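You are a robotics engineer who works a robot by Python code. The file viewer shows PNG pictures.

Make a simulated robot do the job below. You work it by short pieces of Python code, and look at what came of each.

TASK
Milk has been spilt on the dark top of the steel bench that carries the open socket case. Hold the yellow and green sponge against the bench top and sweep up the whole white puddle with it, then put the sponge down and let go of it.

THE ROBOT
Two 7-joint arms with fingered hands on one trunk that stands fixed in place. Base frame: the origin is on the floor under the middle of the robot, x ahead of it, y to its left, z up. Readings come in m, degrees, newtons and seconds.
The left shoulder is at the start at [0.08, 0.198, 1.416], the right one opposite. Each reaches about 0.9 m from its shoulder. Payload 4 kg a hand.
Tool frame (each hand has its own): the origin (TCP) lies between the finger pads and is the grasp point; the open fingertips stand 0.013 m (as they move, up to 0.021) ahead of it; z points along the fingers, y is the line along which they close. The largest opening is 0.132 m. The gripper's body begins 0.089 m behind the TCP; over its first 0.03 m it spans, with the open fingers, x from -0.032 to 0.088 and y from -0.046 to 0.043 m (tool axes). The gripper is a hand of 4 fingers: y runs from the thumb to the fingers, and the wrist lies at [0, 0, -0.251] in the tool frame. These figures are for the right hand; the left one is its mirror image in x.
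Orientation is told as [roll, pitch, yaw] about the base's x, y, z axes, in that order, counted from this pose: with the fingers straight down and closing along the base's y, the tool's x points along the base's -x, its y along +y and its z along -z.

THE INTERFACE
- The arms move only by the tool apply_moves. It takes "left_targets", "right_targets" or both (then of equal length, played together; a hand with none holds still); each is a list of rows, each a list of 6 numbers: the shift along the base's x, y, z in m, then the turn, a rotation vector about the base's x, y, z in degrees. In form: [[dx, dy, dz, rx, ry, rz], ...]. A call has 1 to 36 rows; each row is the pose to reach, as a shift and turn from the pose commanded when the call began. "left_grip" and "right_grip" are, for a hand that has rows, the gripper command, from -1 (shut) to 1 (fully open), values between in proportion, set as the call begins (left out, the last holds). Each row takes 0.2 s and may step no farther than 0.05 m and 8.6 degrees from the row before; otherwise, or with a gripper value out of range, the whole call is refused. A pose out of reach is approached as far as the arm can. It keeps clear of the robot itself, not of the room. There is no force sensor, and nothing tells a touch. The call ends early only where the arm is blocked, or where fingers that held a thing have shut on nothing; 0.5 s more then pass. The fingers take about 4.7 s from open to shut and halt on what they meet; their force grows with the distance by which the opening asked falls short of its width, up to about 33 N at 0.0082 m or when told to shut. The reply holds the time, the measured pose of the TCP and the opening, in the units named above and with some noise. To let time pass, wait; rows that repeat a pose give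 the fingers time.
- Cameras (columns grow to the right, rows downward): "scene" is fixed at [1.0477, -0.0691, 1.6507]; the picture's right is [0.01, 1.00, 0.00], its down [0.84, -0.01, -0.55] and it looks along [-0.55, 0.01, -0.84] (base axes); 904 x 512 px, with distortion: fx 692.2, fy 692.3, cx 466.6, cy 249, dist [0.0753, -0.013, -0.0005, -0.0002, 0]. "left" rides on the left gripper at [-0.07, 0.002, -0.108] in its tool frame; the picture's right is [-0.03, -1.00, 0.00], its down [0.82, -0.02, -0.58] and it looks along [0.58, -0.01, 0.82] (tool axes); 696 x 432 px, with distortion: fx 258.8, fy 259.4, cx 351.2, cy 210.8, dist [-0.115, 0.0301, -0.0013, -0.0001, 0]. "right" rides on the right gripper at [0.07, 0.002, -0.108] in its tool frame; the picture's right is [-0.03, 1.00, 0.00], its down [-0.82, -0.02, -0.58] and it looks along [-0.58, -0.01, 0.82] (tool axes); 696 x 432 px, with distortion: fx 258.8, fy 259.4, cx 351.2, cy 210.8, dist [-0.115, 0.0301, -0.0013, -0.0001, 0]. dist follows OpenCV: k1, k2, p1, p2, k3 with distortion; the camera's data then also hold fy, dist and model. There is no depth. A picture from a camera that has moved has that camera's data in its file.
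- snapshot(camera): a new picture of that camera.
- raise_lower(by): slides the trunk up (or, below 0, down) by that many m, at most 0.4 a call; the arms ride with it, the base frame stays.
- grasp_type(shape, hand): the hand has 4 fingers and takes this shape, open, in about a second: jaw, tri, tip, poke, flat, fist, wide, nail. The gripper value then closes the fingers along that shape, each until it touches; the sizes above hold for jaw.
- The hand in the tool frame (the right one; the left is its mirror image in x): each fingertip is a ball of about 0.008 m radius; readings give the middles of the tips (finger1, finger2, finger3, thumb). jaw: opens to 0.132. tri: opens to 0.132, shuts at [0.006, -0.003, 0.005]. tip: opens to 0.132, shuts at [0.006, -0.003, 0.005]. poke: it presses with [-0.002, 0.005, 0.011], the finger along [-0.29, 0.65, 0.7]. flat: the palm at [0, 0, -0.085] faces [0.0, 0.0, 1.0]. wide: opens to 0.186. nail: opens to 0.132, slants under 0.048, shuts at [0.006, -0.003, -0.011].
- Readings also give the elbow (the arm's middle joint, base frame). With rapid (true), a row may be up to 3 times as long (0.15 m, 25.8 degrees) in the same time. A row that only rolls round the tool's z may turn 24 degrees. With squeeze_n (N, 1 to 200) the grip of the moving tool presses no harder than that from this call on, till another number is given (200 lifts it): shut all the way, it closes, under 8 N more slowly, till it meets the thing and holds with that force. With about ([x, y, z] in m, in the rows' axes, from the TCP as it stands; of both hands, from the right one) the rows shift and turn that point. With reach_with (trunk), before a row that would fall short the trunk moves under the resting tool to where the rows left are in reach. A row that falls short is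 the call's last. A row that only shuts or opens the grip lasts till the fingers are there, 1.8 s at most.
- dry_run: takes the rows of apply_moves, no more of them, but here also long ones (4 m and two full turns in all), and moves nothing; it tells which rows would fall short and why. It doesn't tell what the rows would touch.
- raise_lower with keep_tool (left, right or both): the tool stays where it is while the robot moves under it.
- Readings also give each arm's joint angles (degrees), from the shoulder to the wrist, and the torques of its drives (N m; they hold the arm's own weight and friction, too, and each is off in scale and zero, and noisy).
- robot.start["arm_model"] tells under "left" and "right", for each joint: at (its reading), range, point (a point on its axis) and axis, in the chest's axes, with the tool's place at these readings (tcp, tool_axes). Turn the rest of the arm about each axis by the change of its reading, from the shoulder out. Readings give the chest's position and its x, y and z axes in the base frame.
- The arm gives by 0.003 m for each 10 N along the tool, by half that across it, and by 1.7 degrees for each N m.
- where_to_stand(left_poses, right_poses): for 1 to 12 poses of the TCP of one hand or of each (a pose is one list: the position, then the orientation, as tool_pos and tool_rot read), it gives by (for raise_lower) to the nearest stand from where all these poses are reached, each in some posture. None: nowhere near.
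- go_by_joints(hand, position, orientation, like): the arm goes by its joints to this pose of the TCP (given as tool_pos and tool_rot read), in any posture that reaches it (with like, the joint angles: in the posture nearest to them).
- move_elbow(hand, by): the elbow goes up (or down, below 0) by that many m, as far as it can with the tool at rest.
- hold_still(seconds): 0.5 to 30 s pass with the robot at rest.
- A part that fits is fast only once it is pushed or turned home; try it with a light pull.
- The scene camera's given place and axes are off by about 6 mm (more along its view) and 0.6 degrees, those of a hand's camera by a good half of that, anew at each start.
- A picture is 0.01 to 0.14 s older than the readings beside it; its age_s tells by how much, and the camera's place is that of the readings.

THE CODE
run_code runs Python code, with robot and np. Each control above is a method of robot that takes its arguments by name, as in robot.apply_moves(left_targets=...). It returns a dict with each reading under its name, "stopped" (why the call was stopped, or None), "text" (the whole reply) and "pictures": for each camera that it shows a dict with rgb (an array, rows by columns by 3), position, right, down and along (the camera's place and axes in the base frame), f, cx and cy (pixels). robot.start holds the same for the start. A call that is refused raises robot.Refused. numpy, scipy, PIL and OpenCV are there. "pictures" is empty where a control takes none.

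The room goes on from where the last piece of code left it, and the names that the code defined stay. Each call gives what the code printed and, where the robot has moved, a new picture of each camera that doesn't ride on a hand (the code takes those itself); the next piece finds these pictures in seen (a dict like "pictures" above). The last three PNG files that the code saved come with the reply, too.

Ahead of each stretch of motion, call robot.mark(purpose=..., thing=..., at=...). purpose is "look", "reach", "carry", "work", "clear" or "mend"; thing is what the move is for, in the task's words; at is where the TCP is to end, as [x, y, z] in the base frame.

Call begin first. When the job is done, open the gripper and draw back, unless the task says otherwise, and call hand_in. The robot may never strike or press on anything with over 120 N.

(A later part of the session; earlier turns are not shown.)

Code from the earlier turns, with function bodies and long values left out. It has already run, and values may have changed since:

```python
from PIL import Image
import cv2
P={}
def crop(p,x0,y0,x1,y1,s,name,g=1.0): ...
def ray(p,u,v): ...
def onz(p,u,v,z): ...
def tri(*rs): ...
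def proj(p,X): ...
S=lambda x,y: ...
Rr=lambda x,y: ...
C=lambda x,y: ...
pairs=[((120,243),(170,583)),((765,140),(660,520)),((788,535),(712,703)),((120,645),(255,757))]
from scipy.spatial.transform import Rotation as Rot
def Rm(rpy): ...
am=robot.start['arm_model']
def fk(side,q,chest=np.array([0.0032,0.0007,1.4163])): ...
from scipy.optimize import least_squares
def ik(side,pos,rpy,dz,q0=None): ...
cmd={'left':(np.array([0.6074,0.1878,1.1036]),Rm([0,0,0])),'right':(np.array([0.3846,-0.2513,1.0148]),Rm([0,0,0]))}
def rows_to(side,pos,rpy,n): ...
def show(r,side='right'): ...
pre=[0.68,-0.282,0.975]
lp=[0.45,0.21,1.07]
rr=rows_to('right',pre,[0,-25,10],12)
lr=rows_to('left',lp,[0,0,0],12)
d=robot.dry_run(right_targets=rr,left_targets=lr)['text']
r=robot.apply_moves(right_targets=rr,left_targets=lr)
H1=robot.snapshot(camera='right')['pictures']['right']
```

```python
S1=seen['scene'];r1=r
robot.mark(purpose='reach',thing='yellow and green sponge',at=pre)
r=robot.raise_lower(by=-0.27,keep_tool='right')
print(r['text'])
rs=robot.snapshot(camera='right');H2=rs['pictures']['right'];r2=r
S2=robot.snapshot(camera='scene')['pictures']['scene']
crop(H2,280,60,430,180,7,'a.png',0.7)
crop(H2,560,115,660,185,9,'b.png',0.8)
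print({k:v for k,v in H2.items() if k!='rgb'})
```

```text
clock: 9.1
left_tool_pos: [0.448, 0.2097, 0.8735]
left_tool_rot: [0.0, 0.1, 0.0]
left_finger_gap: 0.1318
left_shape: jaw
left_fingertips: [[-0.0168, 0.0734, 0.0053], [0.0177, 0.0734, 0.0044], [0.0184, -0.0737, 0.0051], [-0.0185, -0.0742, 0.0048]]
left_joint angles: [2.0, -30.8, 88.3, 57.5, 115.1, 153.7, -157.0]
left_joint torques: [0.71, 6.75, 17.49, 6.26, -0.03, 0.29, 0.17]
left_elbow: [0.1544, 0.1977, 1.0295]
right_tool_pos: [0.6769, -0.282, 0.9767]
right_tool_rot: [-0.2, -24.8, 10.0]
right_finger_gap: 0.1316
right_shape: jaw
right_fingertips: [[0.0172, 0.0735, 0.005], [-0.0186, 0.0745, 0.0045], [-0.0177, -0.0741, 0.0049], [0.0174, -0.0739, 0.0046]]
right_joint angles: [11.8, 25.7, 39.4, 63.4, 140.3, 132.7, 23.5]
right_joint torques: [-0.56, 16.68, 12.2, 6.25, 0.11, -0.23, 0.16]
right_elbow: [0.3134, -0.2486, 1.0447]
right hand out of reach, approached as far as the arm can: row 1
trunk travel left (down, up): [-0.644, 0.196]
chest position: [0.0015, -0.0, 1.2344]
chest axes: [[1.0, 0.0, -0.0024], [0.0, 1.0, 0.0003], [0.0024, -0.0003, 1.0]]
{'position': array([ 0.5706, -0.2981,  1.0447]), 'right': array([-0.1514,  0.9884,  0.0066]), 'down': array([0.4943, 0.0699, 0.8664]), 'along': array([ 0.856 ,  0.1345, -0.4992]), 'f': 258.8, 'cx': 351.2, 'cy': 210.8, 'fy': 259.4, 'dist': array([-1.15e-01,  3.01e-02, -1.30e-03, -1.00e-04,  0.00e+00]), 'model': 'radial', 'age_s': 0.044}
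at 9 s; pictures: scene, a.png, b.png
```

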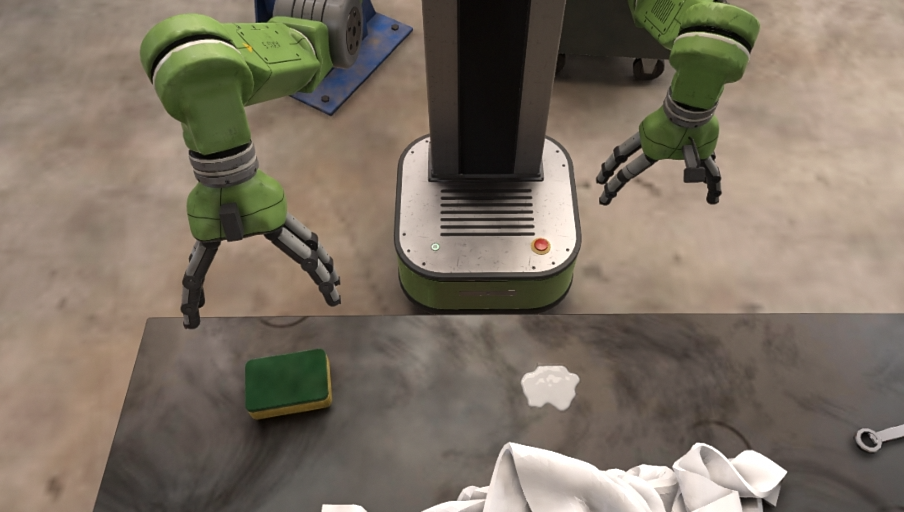

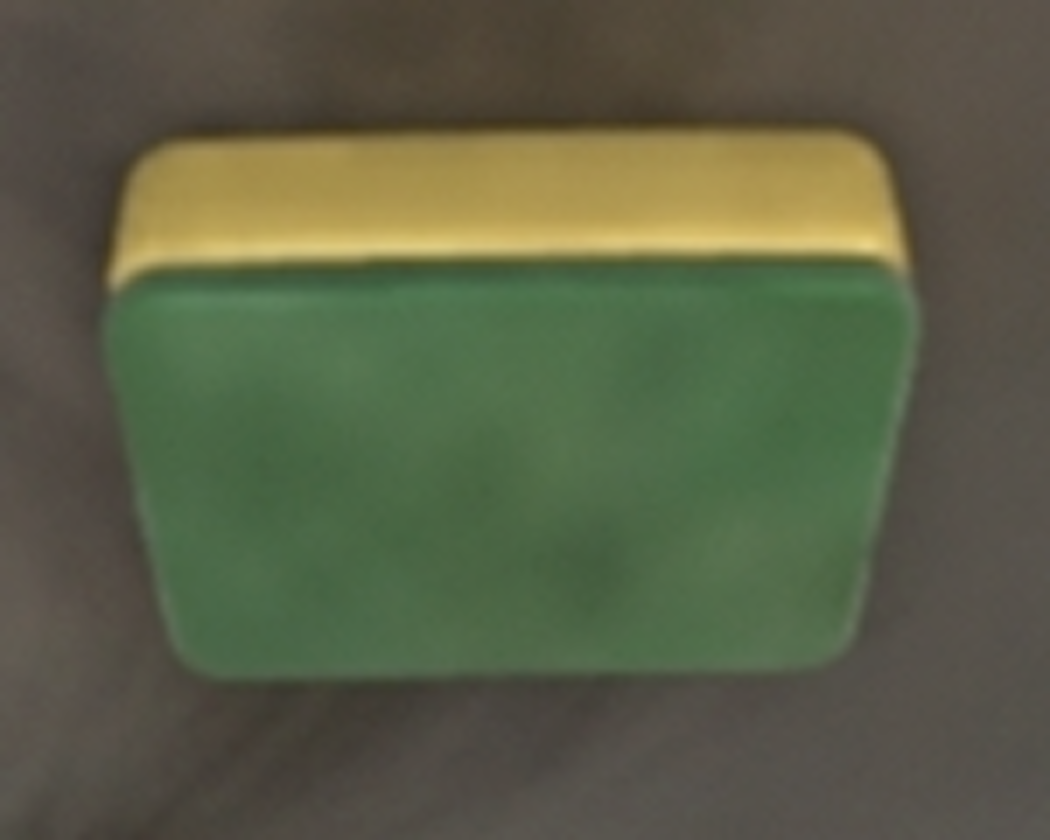

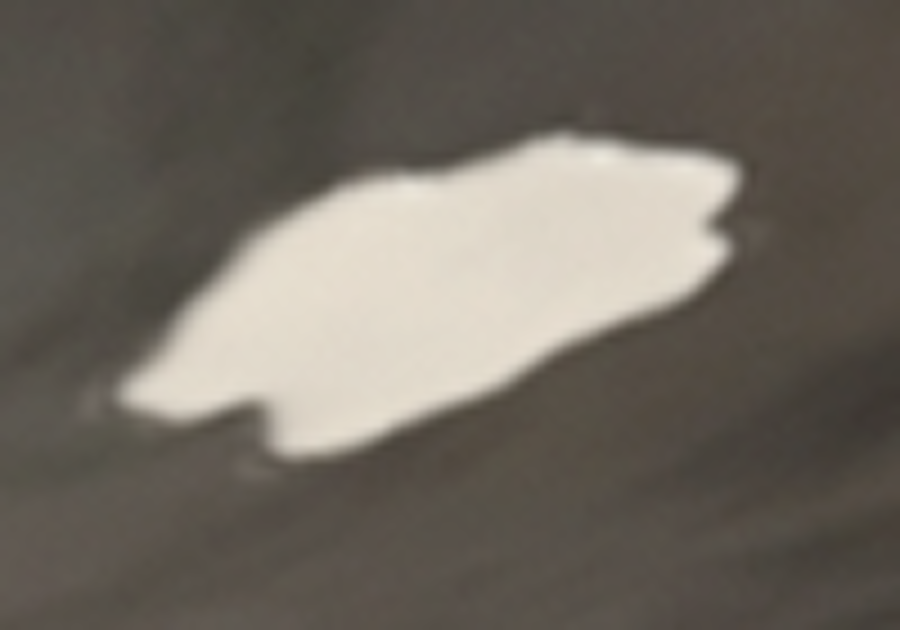

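```python
Hh=lambda x,y:(280+(x+.5)/7-.5,60+(y+.5)/7-.5)
Hp=lambda x,y:(560+(x+.5)/9-.5,115+(y+.5)/9-.5)
hc=[(98,303),(925,287),(850,668),(183,682)]
for (a,b),c in zip(pairs,hc):
    print(tri(ray(P['scene'],*S(*a)),ray(H2,*Hh(*c))),tri(ray(P['right'],*Rr(*b)),ray(H2,*Hh(*c))))
print('pud',tri(ray(P['scene'],*C(232,525)),ray(H2,*Hp(120,398))),tri(ray(P['scene'],*C(380,500)),ray(H2,*Hp(262,403))))
# fingertip overlay
def tips(r,side='right'): return np.array(r[side+'_fingertips'])@Rm(r[side+'_tool_rot']).T+r[side+'_tool_pos']
def overlay(p,Xs,box,s,name,rad=0.008,g=0.6):
    x0,y0,x1,y1=box
    a=(255*(p['rgb'][y0:y1,x0:x1]/255.)**g).astype(np.uint8);im=cv2.resize(a,None,fx=s,fy=s,interpolation=cv2.INTER_CUBIC)
    for X in Xs:
        u,v=proj(p,X)[0];rp=rad*p['f']/np.dot(X-p['position'],p['along'])*s
        c=(int((u-x0+.5)*s),int((v-y0+.5)*s));cv2.circle(im,c,max(int(rp),1),(255,0,0),1);cv2.circle(im,c,2,(255,0,0),-1)
    Image.fromarray(im).save(name)
overlay(S2,tips(r2),(170,250,350,340),7,'a.png')
overlay(H2,tips(r2),(150,120,560,260),3,'b.png')
overlay(P['scene'],tips(robot.start,'left'),(615,120,825,205),7,'c.png')
cur=np.array(r2['right_tool_pos'])
for tgt,yw in [((0.725,0.05,0.866),10),((0.73,0.07,0.866),15),((0.74,0.07,0.866),15),((0.72,0.09,0.866),15)]:
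    print(tgt,robot.dry_run(right_targets=[list(np.r_[np.array([0.722,-0.275,0.868])-cur,0,0,0]),list(np.r_[np.array(tgt)-cur,0,0,yw-10])])['text'][:400])
```

```text
(array([ 0.69997314, -0.32462015,  0.88090165]), [0.003813477899691377, 0.003813477899691362]) (array([ 0.70390561, -0.32257678,  0.87394383]), [0.0007851065302228558, 0.0007851065302229429])
(array([ 0.68459341, -0.23448049,  0.88003218]), [0.0006555861435785205, 0.0006555861435785937]) (array([ 0.69051946, -0.23069819,  0.87051728]), [0.0005187639091176205, 0.0005187639091175633])
(array([ 0.7460408 , -0.22416227,  0.87818145]), [0.0018138258012852157, 0.0018138258012852168]) (array([ 0.75167388, -0.21972711,  0.8720916 ]), [4.166482381275558e-05, 4.1664823812736086e-05])
(array([ 0.76129824, -0.31502754,  0.87940829]), [0.0036259420399752922, 0.0036259420399754865]) (array([ 0.76189195, -0.31208345,  0.87729619]), [0.0004551597216862323, 0.00045515972168635815])
pud (array([0.74941427, 0.00952921, 0.8440046 ]), [0.0010816780916923258, 0.001081678091692566]) (array([0.74611692, 0.03197271, 0.84421692]), [0.0013749685837664055, 0.0013749685837664307])
(0.725, 0.05, 0.866) every row is in reach
right fingertips at the last pose, as now bent (base frame): [[0.699, 0.12, 0.854], [0.731, 0.125, 0.869], [0.757, -0.02, 0.87], [0.725, -0.026, 0.855]]
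(0.73, 0.07, 0.866) every row is in reach
right fingertips at the last pose, as now bent (base frame): [[0.698, 0.137, 0.854], [0.729, 0.146, 0.869], [0.768, 0.003, 0.87], [0.736, -0.006, 0.855]]
(0.74, 0.07, 0.866) every row is in reach
right fingertips at the last pose, as now bent (base frame): [[0.708, 0.137, 0.854], [0.739, 0.146, 0.869], [0.778, 0.003, 0.87], [0.746, -0.006, 0.855]]
(0.72, 0.09, 0.866) every row is in reach
right fingertips at the last pose, as now bent (base frame): [[0.688, 0.157, 0.854], [0.719, 0.166, 0.869], [0.758, 0.023, 0.87], [0.726, 0.014, 0.855]]
at 9 s; pictures: scene, a.png, b.png, c.png
```

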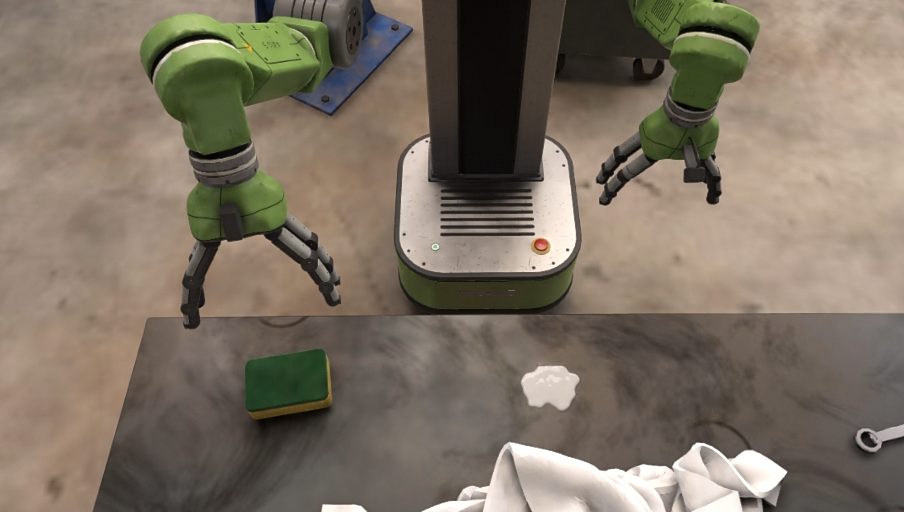

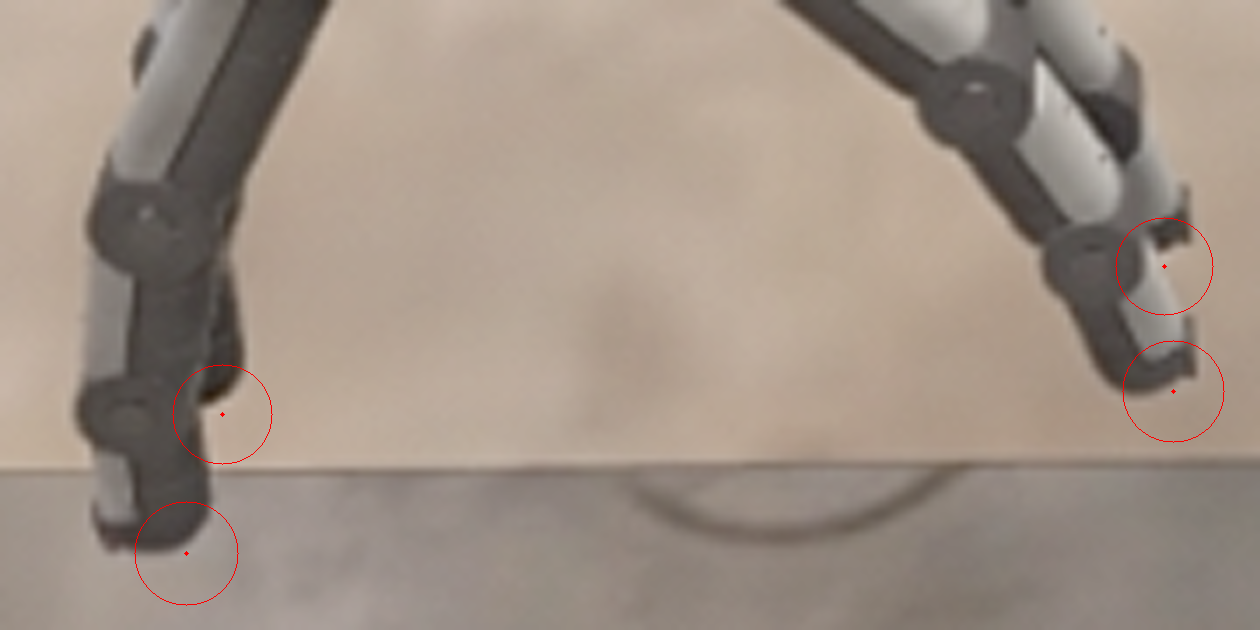

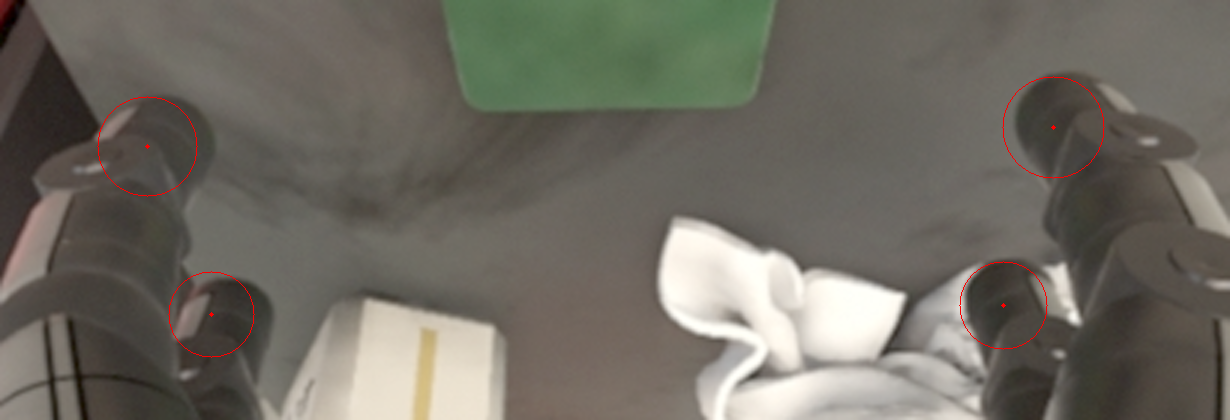

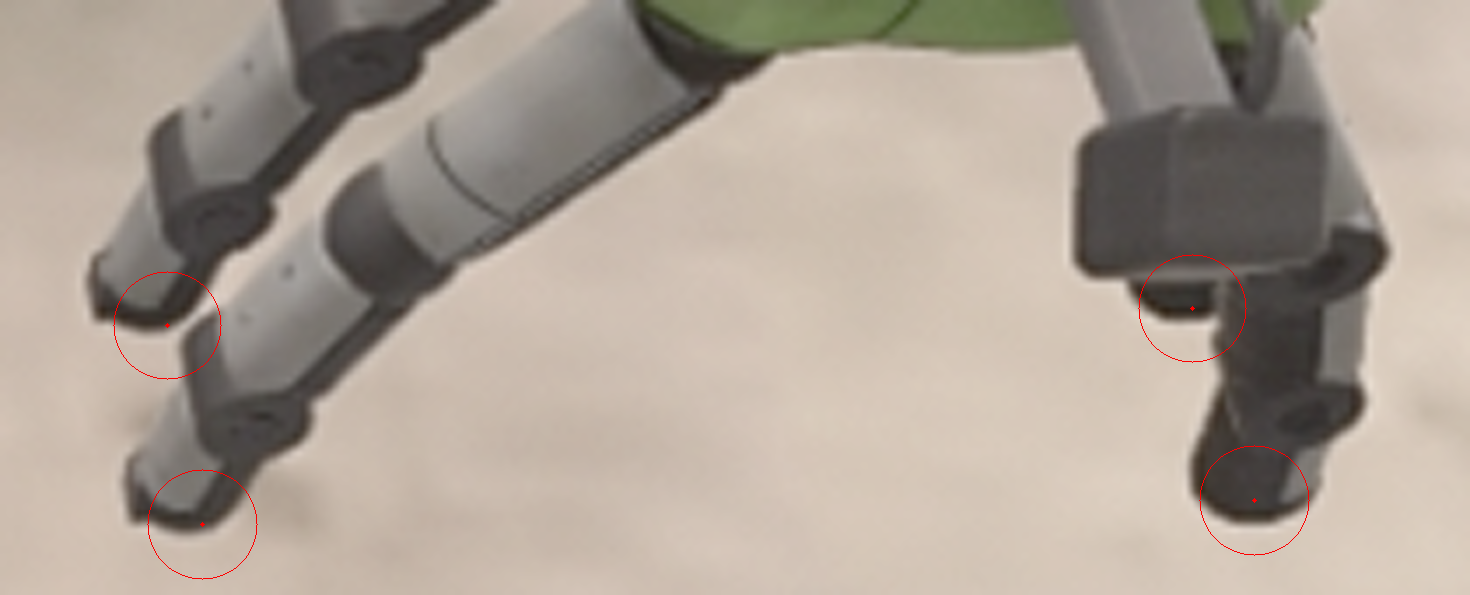

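```python
def B(x0,y0,s): return lambda x,y:(x0+(x+.5)/s-.5,y0+(y+.5)/s-.5)
def corr(p,e):
    R=np.stack([p['right'],p['down'],p['along']],1);R2=R@Rot.from_rotvec(e[3:]).as_matrix()
    q=dict(p);q['position']=p['position']+R@e[:3];q['right'],q['down'],q['along']=R2.T;return q
def near(p,Xs,uv): return Xs[np.argmin(np.linalg.norm(proj(p,Xs)-uv,axis=1))]
known=[]
for uv in [(160,500),(193,353),(1143,342),(1136,205)]:
    uv=B(170,250,7)(*uv);known.append((0,S2,near(S2,tips(r2),np.array(uv)+[4,7]),uv,1.2))
for uv in [(146,274),(185,476),(1250,466),(1183,266)]:
    uv=B(615,120,7)(*uv);known.append((0,P['scene'],near(S2,tips(robot.start,'left'),uv),uv,1.5))
for uv in [(165,146),(1066,121),(230,320),(1009,302)]:
    uv=B(150,120,3)(*uv);known.append((1,H2,near(H2,tips(r2),uv),uv,1.5))
tracks=[[(0,S2,S(*a)),(1,P['right'],Rr(*b)),(1,H2,Hh(*c))] for (a,b),c in zip(pairs,hc)]
tracks+=[[(0,S2,C(232,525)),(1,H2,Hp(120,398))],[(0,S2,C(380,500)),(1,H2,Hp(262,403))],
 [(0,S2,B(170,250,7)(775,537)),(1,P['right'],Rr(295,243))],[(0,S2,B(170,250,7)(958,465)),(1,P['right'],Rr(470,180))],
 [(0,S2,(1735/2,880/2)),(1,P['right'],(1313/2,622/2))],
 [(0,S2,C(305,208)),(2,P['left'],(975/2,31/2)),(1,H2,Hp(560,133))],[(0,S2,C(510,208)),(2,P['left'],(922/2,28/2)),(1,H2,Hp(738,165))]]
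X0=np.array([tri(*[ray(p,*uv) for _,p,uv in t])[0] for t in tracks])
sig=np.r_[[.004,.004,.006],[np.radians(.45)]*3,([.0022]*3+[np.radians(.25)]*3)*2]
def f(x):
    E=x[:18].reshape(3,6);X=x[18:].reshape(-1,3);res=[x[:18]/sig]
    for c,p,Y,uv,s in known: res.append((proj(corr(p,E[c]),Y)[0]-uv)/s)
    for Y,t in zip(X,tracks):
        for c,p,uv in t: res.append((proj(corr(p,E[c]),Y)[0]-uv)/0.9)
    return np.concatenate(res)
s=least_squares(f,np.r_[np.zeros(18),X0.ravel()],x_scale=0.003)
E=s.x[:18].reshape(3,6);X=s.x[18:].reshape(-1,3)
print(s.cost,E.round(4));print(X.round(4));print(X[:4].mean(0),[np.linalg.norm(X[i]-X[(i+1)%4]) for i in range(4)])
d=X[1]-X[0]+X[2]-X[3];print('yaw',np.degrees(np.arctan2(-d[0],d[1])))
d=X[3]-X[0]+X[2]-X[1];print('yaw',np.degrees(np.arctan2(d[1],d[0])))
# bottom edge height on near face
Hc=corr(H2,E[1]);n=d/np.linalg.norm(d);n[2]=0
for uv in [(510,130),(510,255)]:
    o,dd=ray(Hc,*Hh(*uv));print(o+dd*np.dot((X[0]+X[1])/2-o,n)/np.dot(dd,n))
Sc=corr(S2,E[0])
o,dd=ray(Sc,*S(510,668));print(o+dd*np.dot((X[2]+X[3])/2-o,n)/np.dot(dd,n))
```

```text
12.032129151353626 [[ 0.0027  0.0024  0.0028 -0.0069  0.0006 -0.0049]
 [-0.0028  0.0005 -0.0007  0.0013  0.0012  0.0007]
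 [-0.0024  0.0012  0.0023 -0.0035 -0.0043 -0.0013]]
[[ 0.7059 -0.3251  0.8721]
 [ 0.6905 -0.2325  0.8709]
 [ 0.7529 -0.2218  0.8713]
 [ 0.7681 -0.3149  0.8727]
 [ 0.7544  0.0143  0.8392]
 [ 0.7509  0.0368  0.8396]
 [ 0.6461 -0.299   0.8401]
 [ 0.6313 -0.2672  0.839 ]
 [ 0.7969  0.3997  0.8423]
 [ 0.703   0.0287  0.8391]
 [ 0.7033  0.0607  0.8374]]
[ 0.7293447  -0.27356708  0.87175126] [np.float64(0.09383804069271115), np.float64(0.0632485176311037), np.float64(0.09429731237417308), np.float64(0.0629680418808212)]
yaw 9.36055403468794
yaw 9.567236243453031
[ 0.6981873  -0.27855199  0.84018852]
[ 0.69823155 -0.27881452  0.8650351 ]
[ 0.76036255 -0.2677542   0.83822026]
at 9 s; pictures: none, as the robot has not moved
```

```python
ZB=0.8395
cmd['right']=(np.array(r2['right_tool_pos']),Rm(r2['right_tool_rot']))
t=[0.723,-0.2747,0.876]
robot.mark(purpose='reach',thing='yellow and green sponge',at=[0.727,-0.274,0.864])
r=robot.apply_moves(right_targets=rows_to('right',t,[0,-25,9.5],7),right_grip=0.70)
cmd['right']=(np.array(t),Rm([0,-25,9.5]));show(r);r3=r
H3=robot.snapshot(camera='right')['pictures']['right'];S3=robot.snapshot(camera='scene')['pictures']['scene']
box=np.r_[X[:4],X[:4]*[1,1,0]+[0,0,ZB]]
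overlay(corr(H3,E[1]),box,(130,40,570,300),3,'a.png',rad=0.001)
overlay(corr(S3,E[0]),tips(r),(200,310,370,440),7,'b.png')
print(tips(r))
```

```text
stopped None clock 10.8
tool_pos [0.7233, -0.275, 0.876]
tool_rot [0.0, -24.8, 9.7]
finger_gap 0.1109
fingertips [[0.0191, 0.0635, 0.0066], [-0.018, 0.0631, 0.0061], [-0.0178, -0.0625, 0.0055], [0.018, -0.0631, 0.006]]
joint angles [10.0, 32.4, 22.4, 57.1, 154.0, 107.0, 37.8]
joint torques [-0.67, 17.65, 12.93, 7.3, 0.11, -0.37, 0.19]
elbow [0.3249, -0.2407, 1.0227]
chest [0.0017, -0.0, 1.2344]
[[ 0.69823906 -0.21486275  0.86199713]
 [ 0.73129679 -0.20961789  0.87801269]
 [ 0.75203202 -0.33349524  0.87847347]
 [ 0.72030602 -0.33952697  0.8630032 ]]
at 11 s; pictures: scene, a.png, b.png
```

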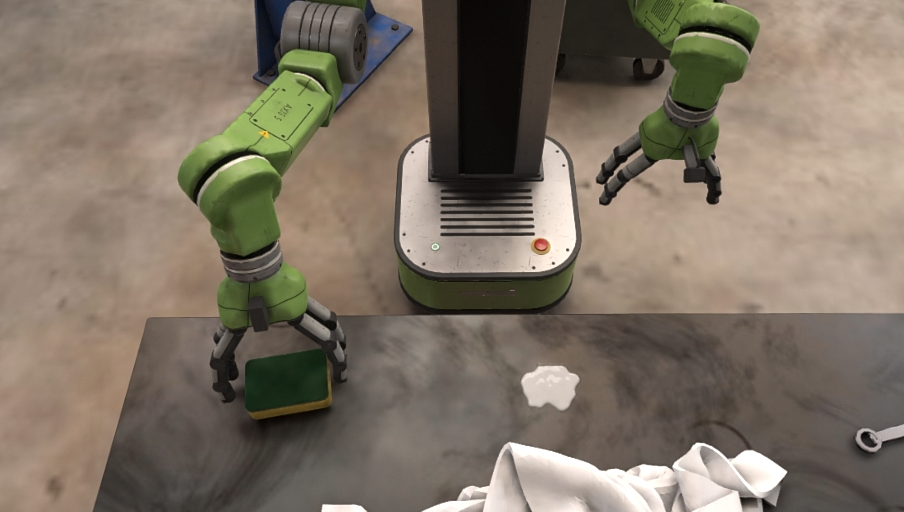

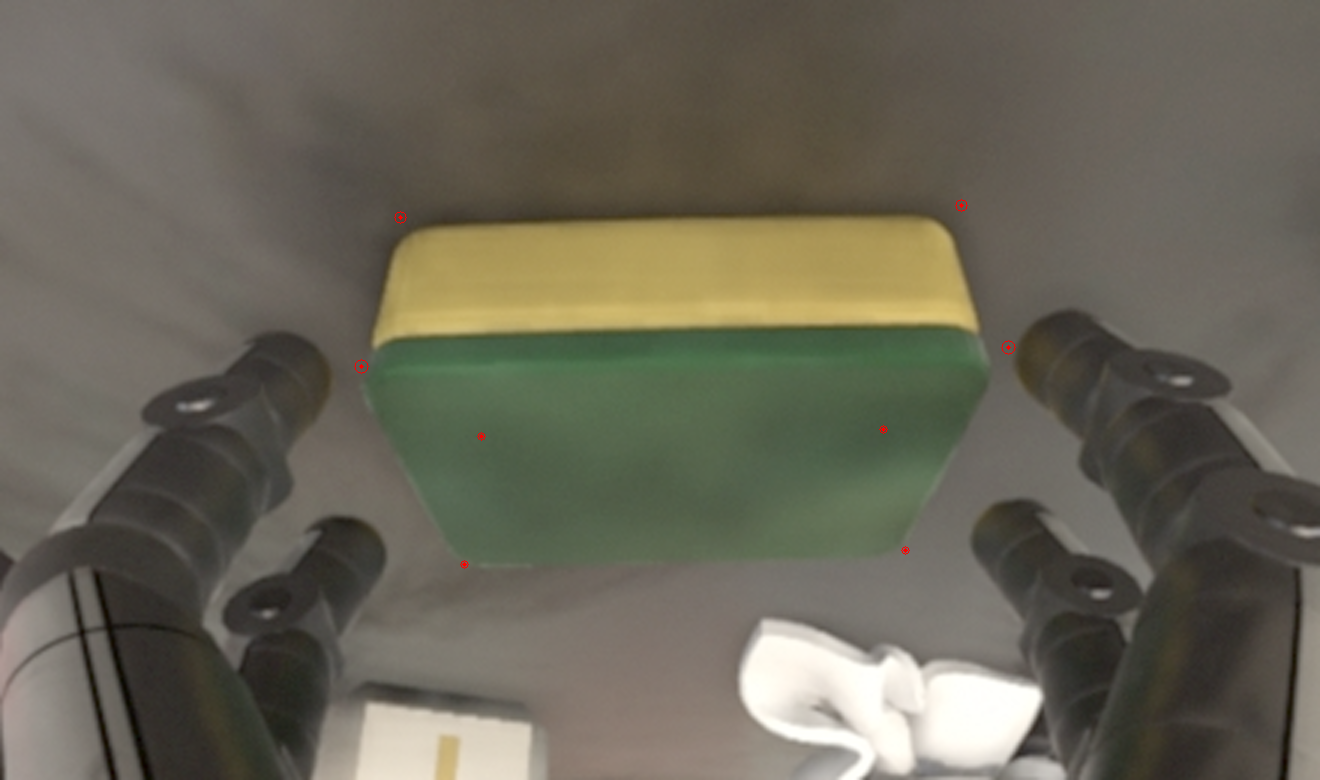

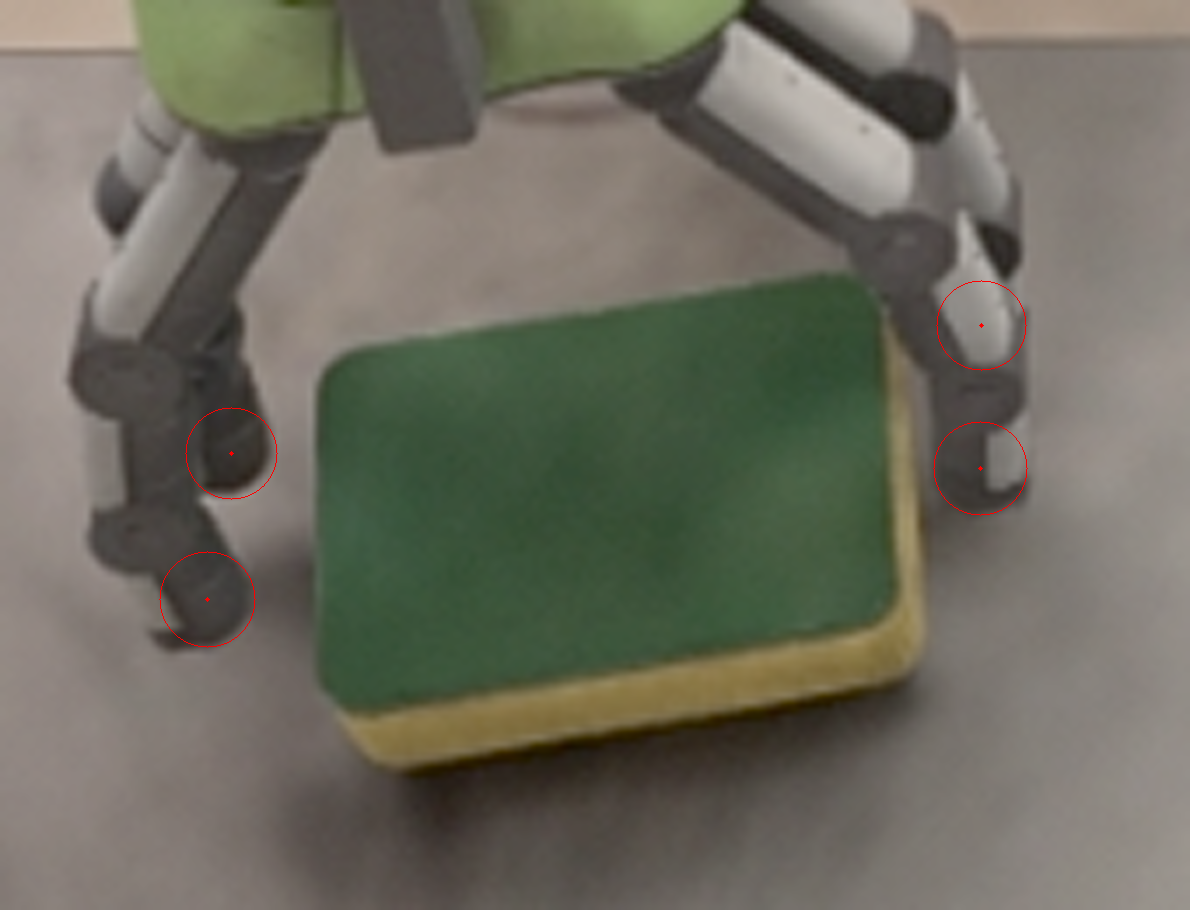

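```python
t=[0.7263,-0.2737,0.865]
robot.mark(purpose='reach',thing='yellow and green sponge',at=t)
r=robot.apply_moves(right_targets=rows_to('right',t,[0,-25,9.5],3))
cmd['right']=(np.array(t),Rm([0,-25,9.5]));show(r);r4=r
r=robot.apply_moves(right_targets=[[0]*6],right_grip=-1,squeeze_n=25)
show(r);r5=r;print(r['text'][-400:])
H4=robot.snapshot(camera='right')['pictures']['right'];S4=robot.snapshot(camera='scene')['pictures']['scene']
overlay(corr(H4,E[1]),box,(130,40,570,300),3,'a.png',rad=0.001)
overlay(corr(S4,E[0]),tips(r),(200,310,370,440),7,'b.png')
print(tips(r))
```

```text
stopped None clock 11.7
tool_pos [0.727, -0.2738, 0.8647]
tool_rot [-0.1, -24.8, 9.7]
finger_gap 0.1109
fingertips [[0.0191, 0.0635, 0.0066], [-0.018, 0.0631, 0.0061], [-0.0178, -0.0625, 0.0055], [0.018, -0.0631, 0.006]]
joint angles [9.8, 33.3, 20.8, 55.9, 155.2, 104.2, 38.9]
joint torques [-0.78, 17.61, 12.9, 7.45, 0.08, -0.31, 0.17]
elbow [0.3257, -0.2407, 1.0217]
chest [0.0018, -0.0, 1.2344]
stopped None clock 15.4
tool_pos [0.7269, -0.2749, 0.8758]
tool_rot [-0.5, -25.5, 9.8]
finger_gap 0.0326
fingertips [[0.0176, 0.0088, -0.0033], [-0.0185, 0.0076, -0.0023], [-0.0172, -0.0082, -0.0015], [0.0181, -0.0187, 0.0011]]
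joint angles [9.8, 33.2, 21.4, 56.5, 154.9, 104.9, 38.7]
joint torques [-0.48, 10.03, 5.32, 1.34, -0.35, 0.28, 0.15]
elbow [0.326, -0.2397, 1.0262]
chest [0.0011, 0.0005, 1.2347]
]
right_joint angles: [9.8, 33.2, 21.4, 56.5, 154.9, 104.9, 38.7]
right_joint torques: [-0.48, 10.03, 5.32, 1.34, -0.35, 0.28, 0.15]
right_elbow: [0.326, -0.2397, 1.0262]
right joints allow a turn about the tool's z of: [130.0, -210.0]
trunk travel left (down, up): [-0.644, 0.196]
chest position: [0.0011, 0.0005, 1.2347]
chest axes: [[1.0, 0.0, -0.0005], [0.0, 1.0, -0.0007], [0.0005, 0.0007, 1.0]]
[[ 0.70837629 -0.2691404   0.87113211]
 [ 0.74110966 -0.26471295  0.88578046]
 [ 0.74292469 -0.28043988  0.8846232 ]
 [ 0.71438343 -0.29604792  0.86716223]]
at 16 s; pictures: scene, a.png, b.png
```

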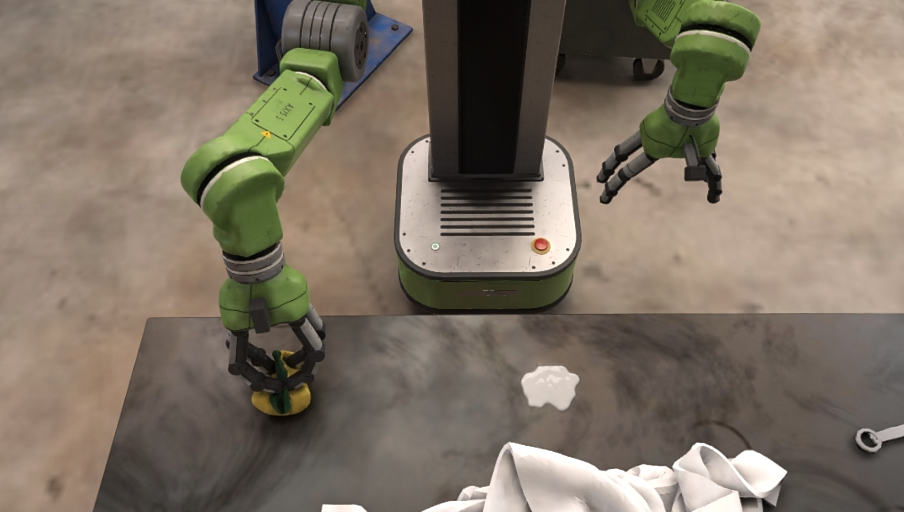

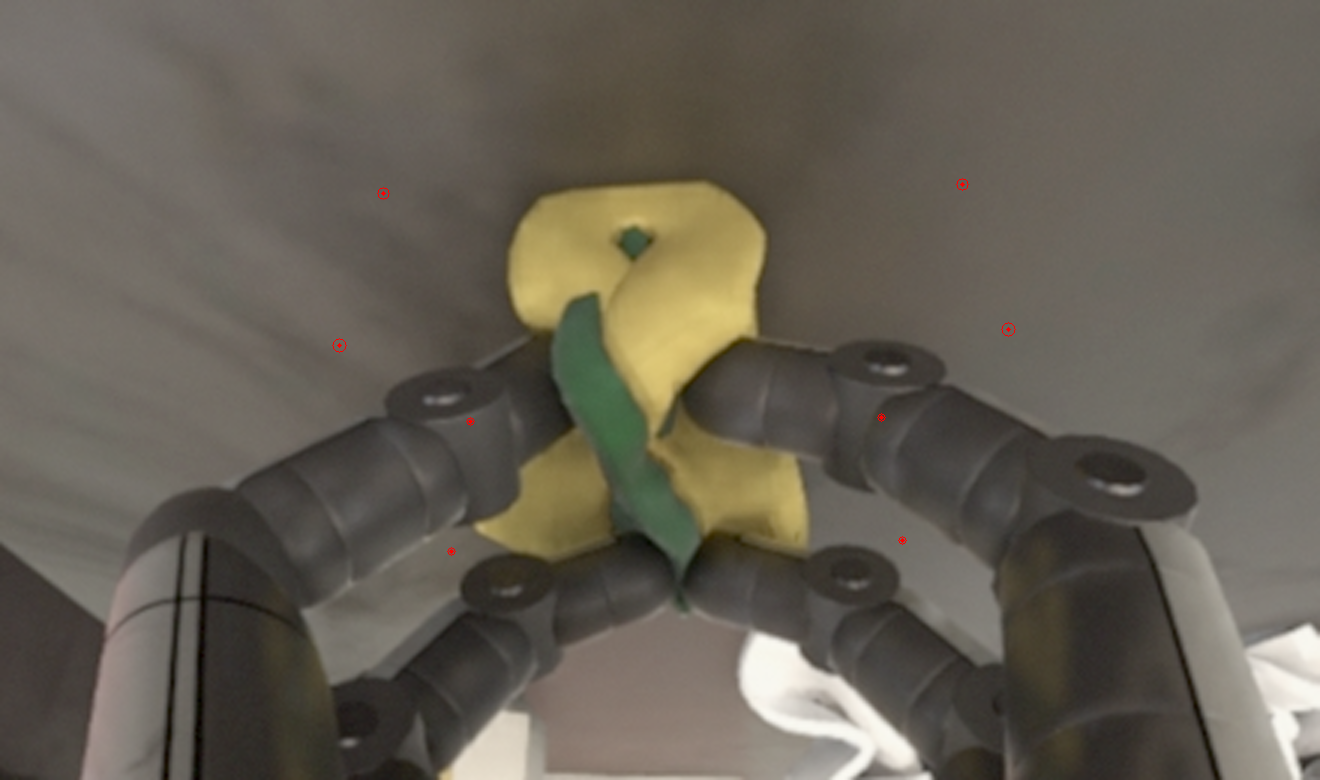

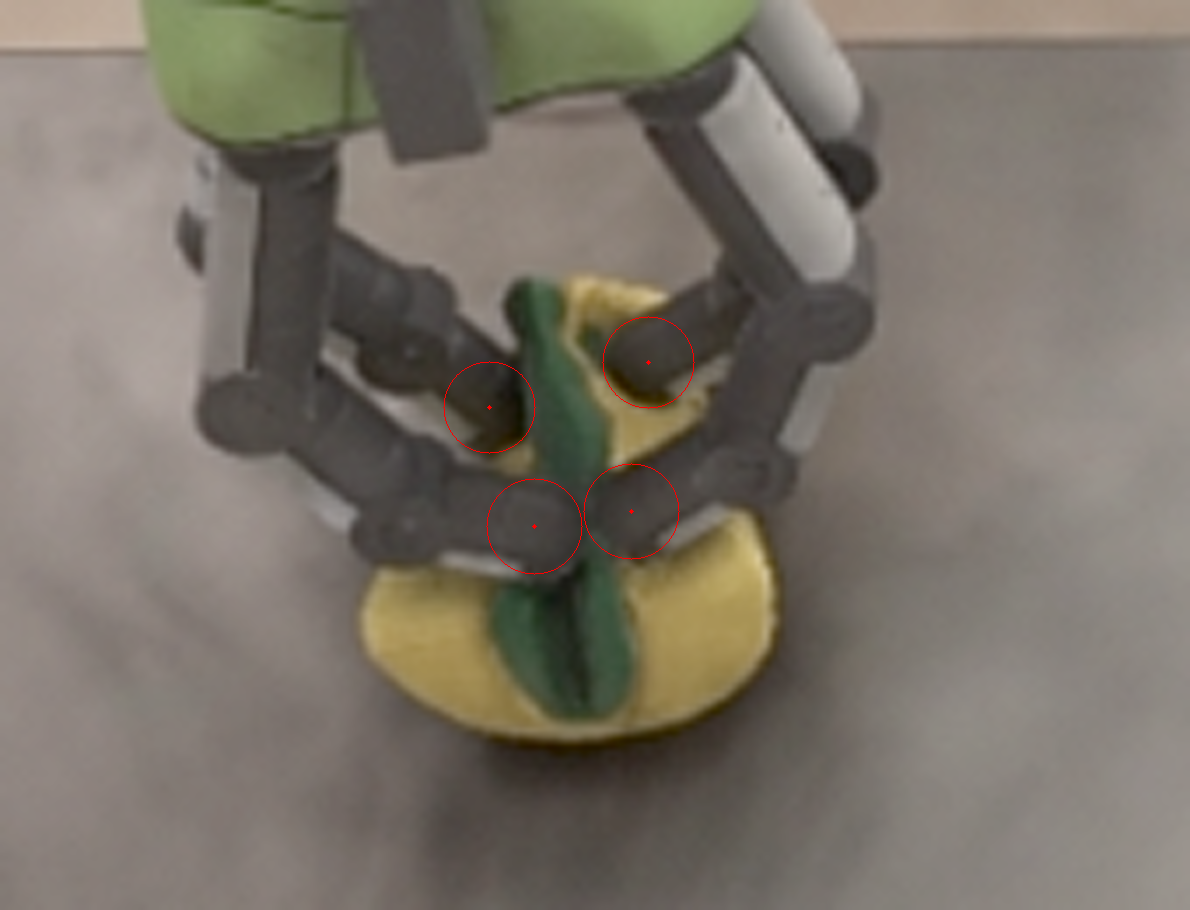

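```python
robot.mark(purpose='mend',thing='yellow and green sponge',at=t)
G=lambda w: w/0.132*2-1
r=robot.apply_moves(right_targets=[[0]*6],right_grip=G(0.076))
show(r);r6=r
def look(r,sbox=(200,310,370,440)):
    H=robot.snapshot(camera='right')['pictures']['right'];Sx=robot.snapshot(camera='scene')['pictures']['scene']
    overlay(H,[],(130,20,570,300),3,'a.png')
    overlay(Sx,[],sbox,6,'b.png',g=0.7)
    print(tips(r).round(4));return H,Sx
H5,S5=look(r)
```

```text
stopped None clock 17.4
tool_pos [0.7266, -0.275, 0.866]
tool_rot [-0.2, -24.9, 9.7]
finger_gap 0.029
fingertips [[0.0188, 0.0127, 0.001], [-0.0187, 0.0166, 0.002], [-0.0182, -0.0178, 0.0031], [0.0172, -0.0177, 0.0018]]
joint angles [9.8, 33.0, 20.9, 56.2, 155.1, 104.4, 38.9]
joint torques [-0.49, 17.55, 12.64, 7.18, 0.1, -0.16, 0.1]
elbow [0.3278, -0.2399, 1.0218]
chest [0.0028, -0.0006, 1.234]
[[ 0.7081 -0.2653  0.8571]
 [ 0.7414 -0.2556  0.872 ]
 [ 0.7471 -0.2896  0.8709]
 [ 0.7149 -0.295   0.8572]]
at 18 s; pictures: scene, a.png, b.png
```

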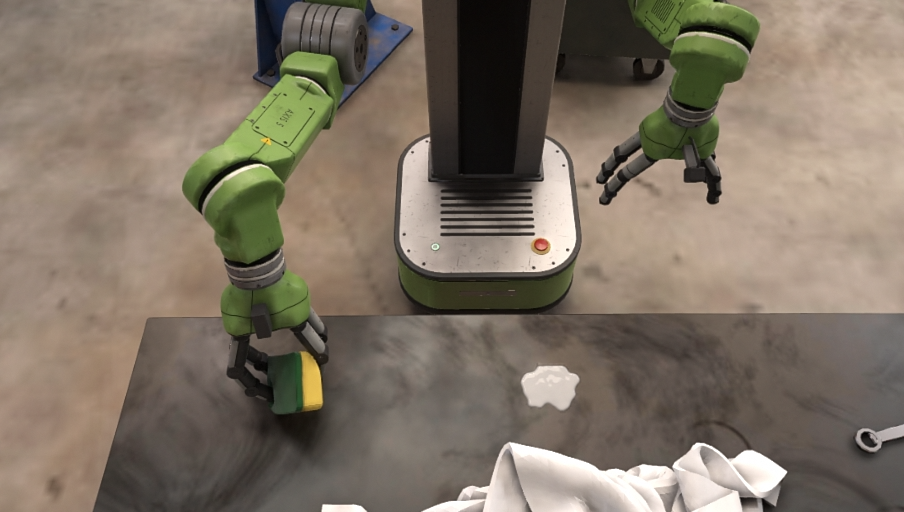

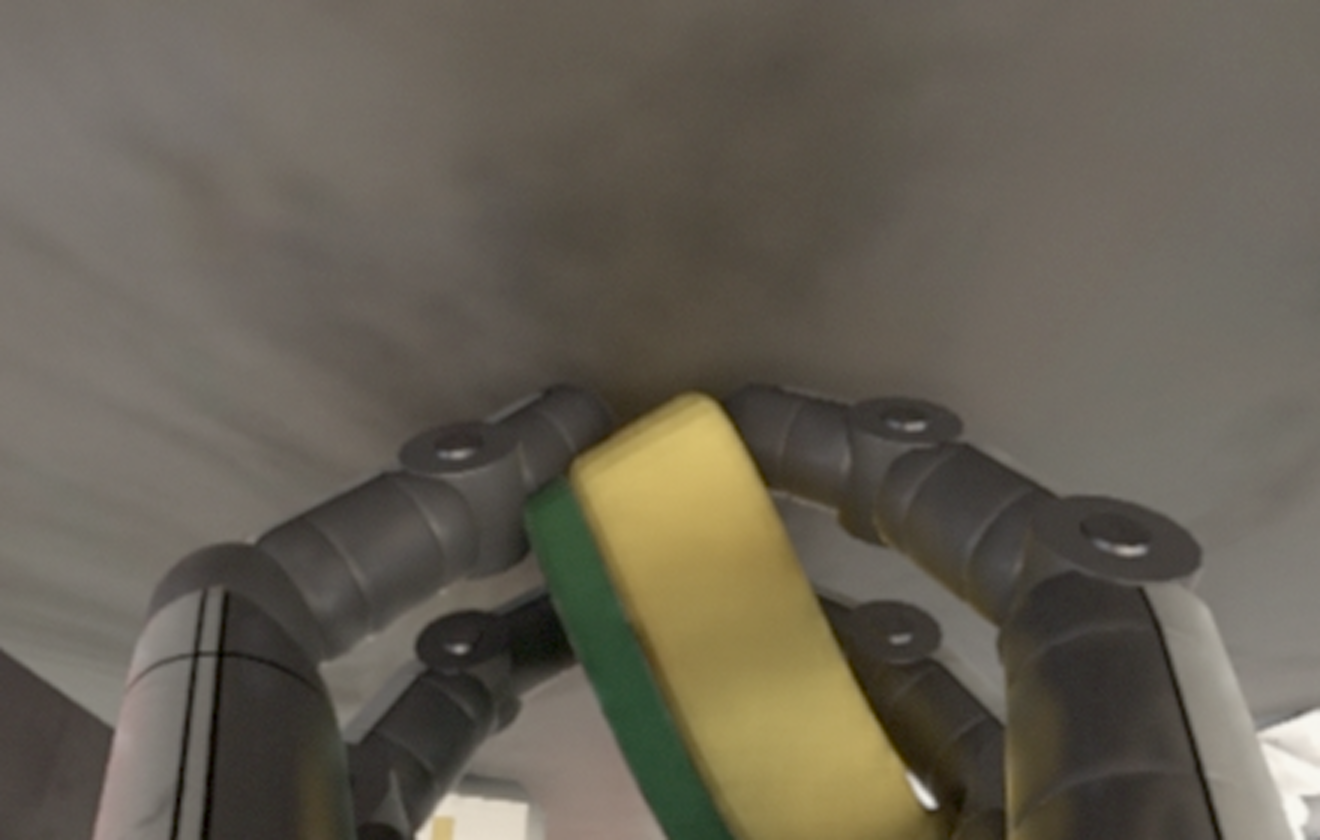

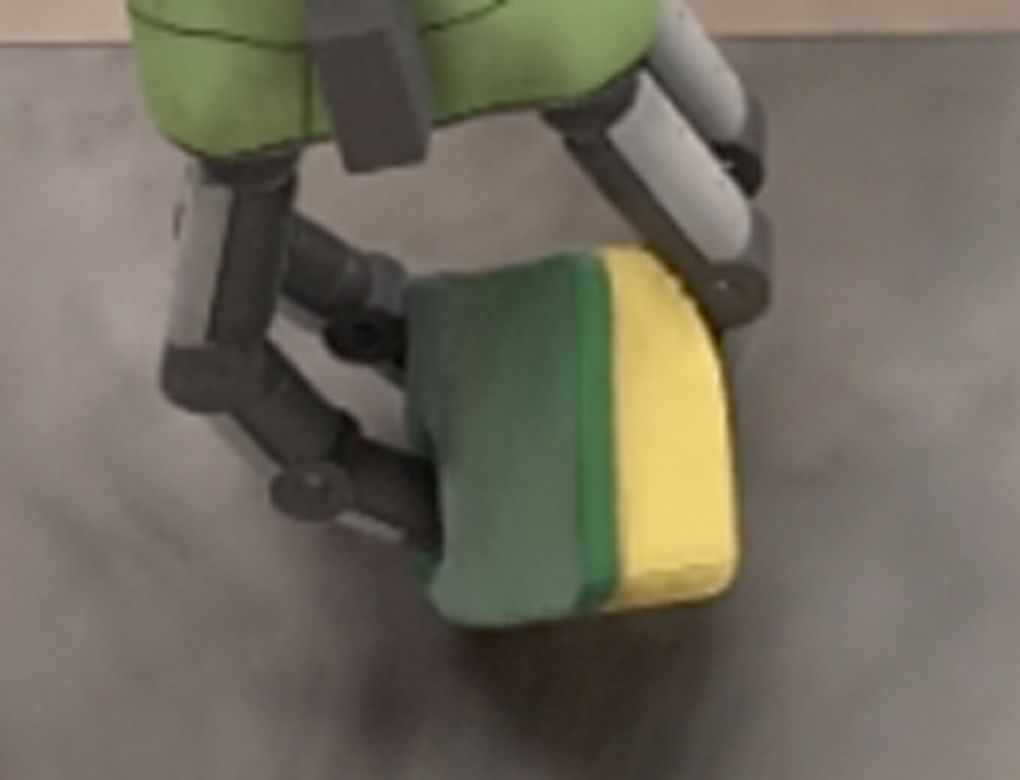

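```python
rs=robot.snapshot(camera='right');print(rs['text'])
H=rs['pictures']['right'];Sx=robot.snapshot(camera='scene')['pictures']['scene'];L=robot.snapshot(camera='left')['pictures']['left']
overlay(H,[],(0,0,696,432),2,'a.png');overlay(Sx,[],(200,310,370,440),6,'b.png');overlay(L,[],(0,0,696,432),1,'c.png')
```

```text
taken
at 19 s; pictures: a.png, b.png, c.png
```

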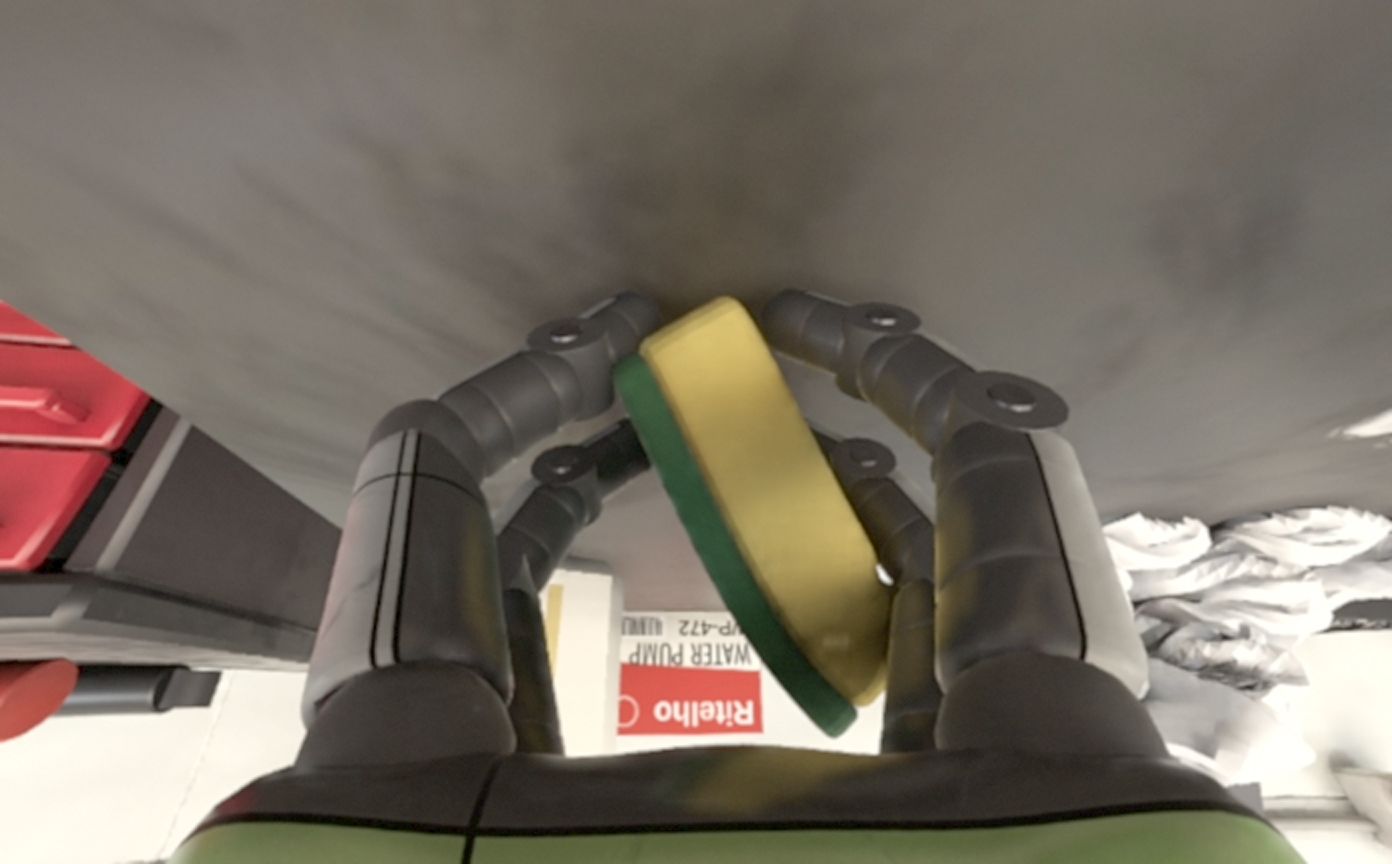

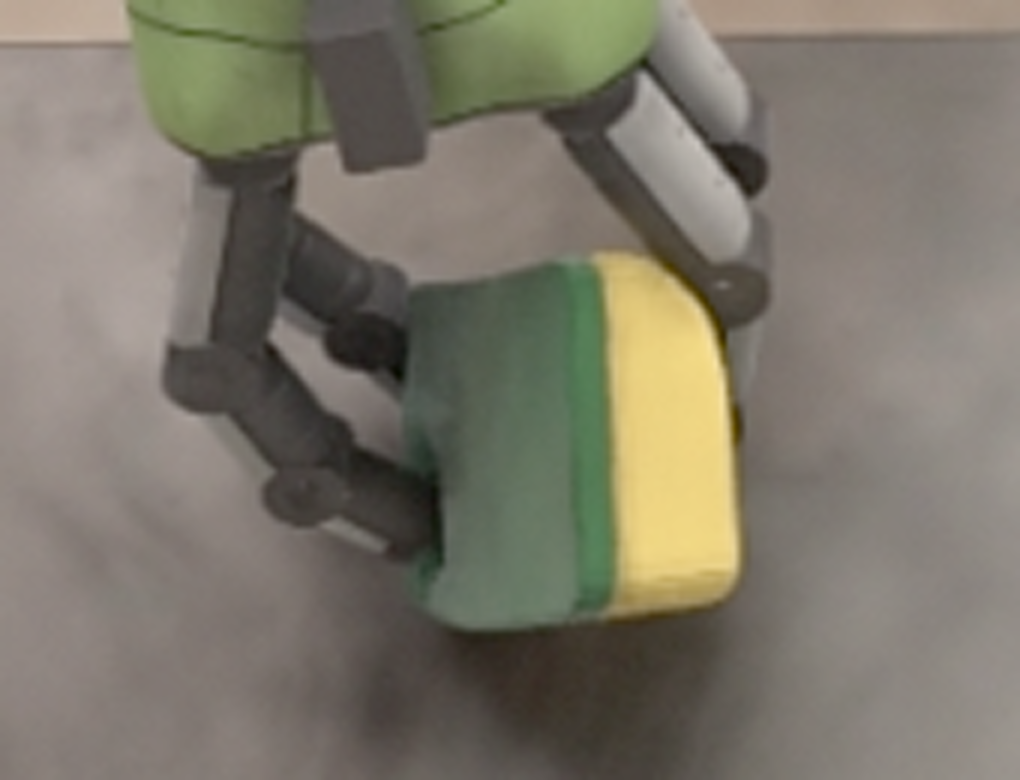

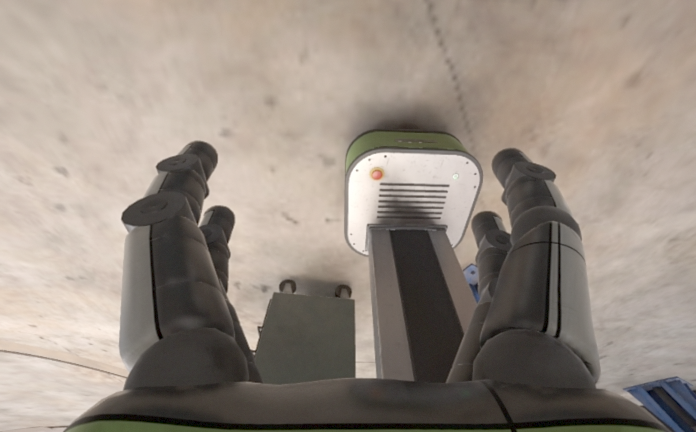

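```python
t=[0.7245,-0.2625,0.865]
robot.mark(purpose='mend',thing='yellow and green sponge',at=t)
rows=rows_to('right',t,[0,-25,9.5],18)
r=robot.apply_moves(right_targets=rows,right_grip=1.0,squeeze_n=4)
cmd['right']=(np.array(t),Rm([0,-25,9.5]));show(r)
H5,S5=look(r)
```

```text
stopped None clock 23.3
tool_pos [0.7257, -0.2626, 0.8662]
tool_rot [-0.2, -24.9, 9.7]
finger_gap 0.132
fingertips [[0.0174, 0.0734, 0.0042], [-0.018, 0.0742, 0.0046], [-0.0185, -0.0739, 0.005], [0.0186, -0.0742, 0.0045]]
joint angles [8.7, 32.3, 21.4, 56.9, 154.5, 104.8, 39.8]
joint torques [-0.82, 17.86, 12.66, 7.12, -0.01, -0.3, 0.18]
elbow [0.3193, -0.2333, 1.0232]
chest [0.0028, -0.0006, 1.234]
[[ 0.6996 -0.1926  0.8548]
 [ 0.7313 -0.1864  0.8694]
 [ 0.7567 -0.3323  0.8697]
 [ 0.7233 -0.3383  0.8545]]
at 23 s; pictures: scene, a.png, b.png
```

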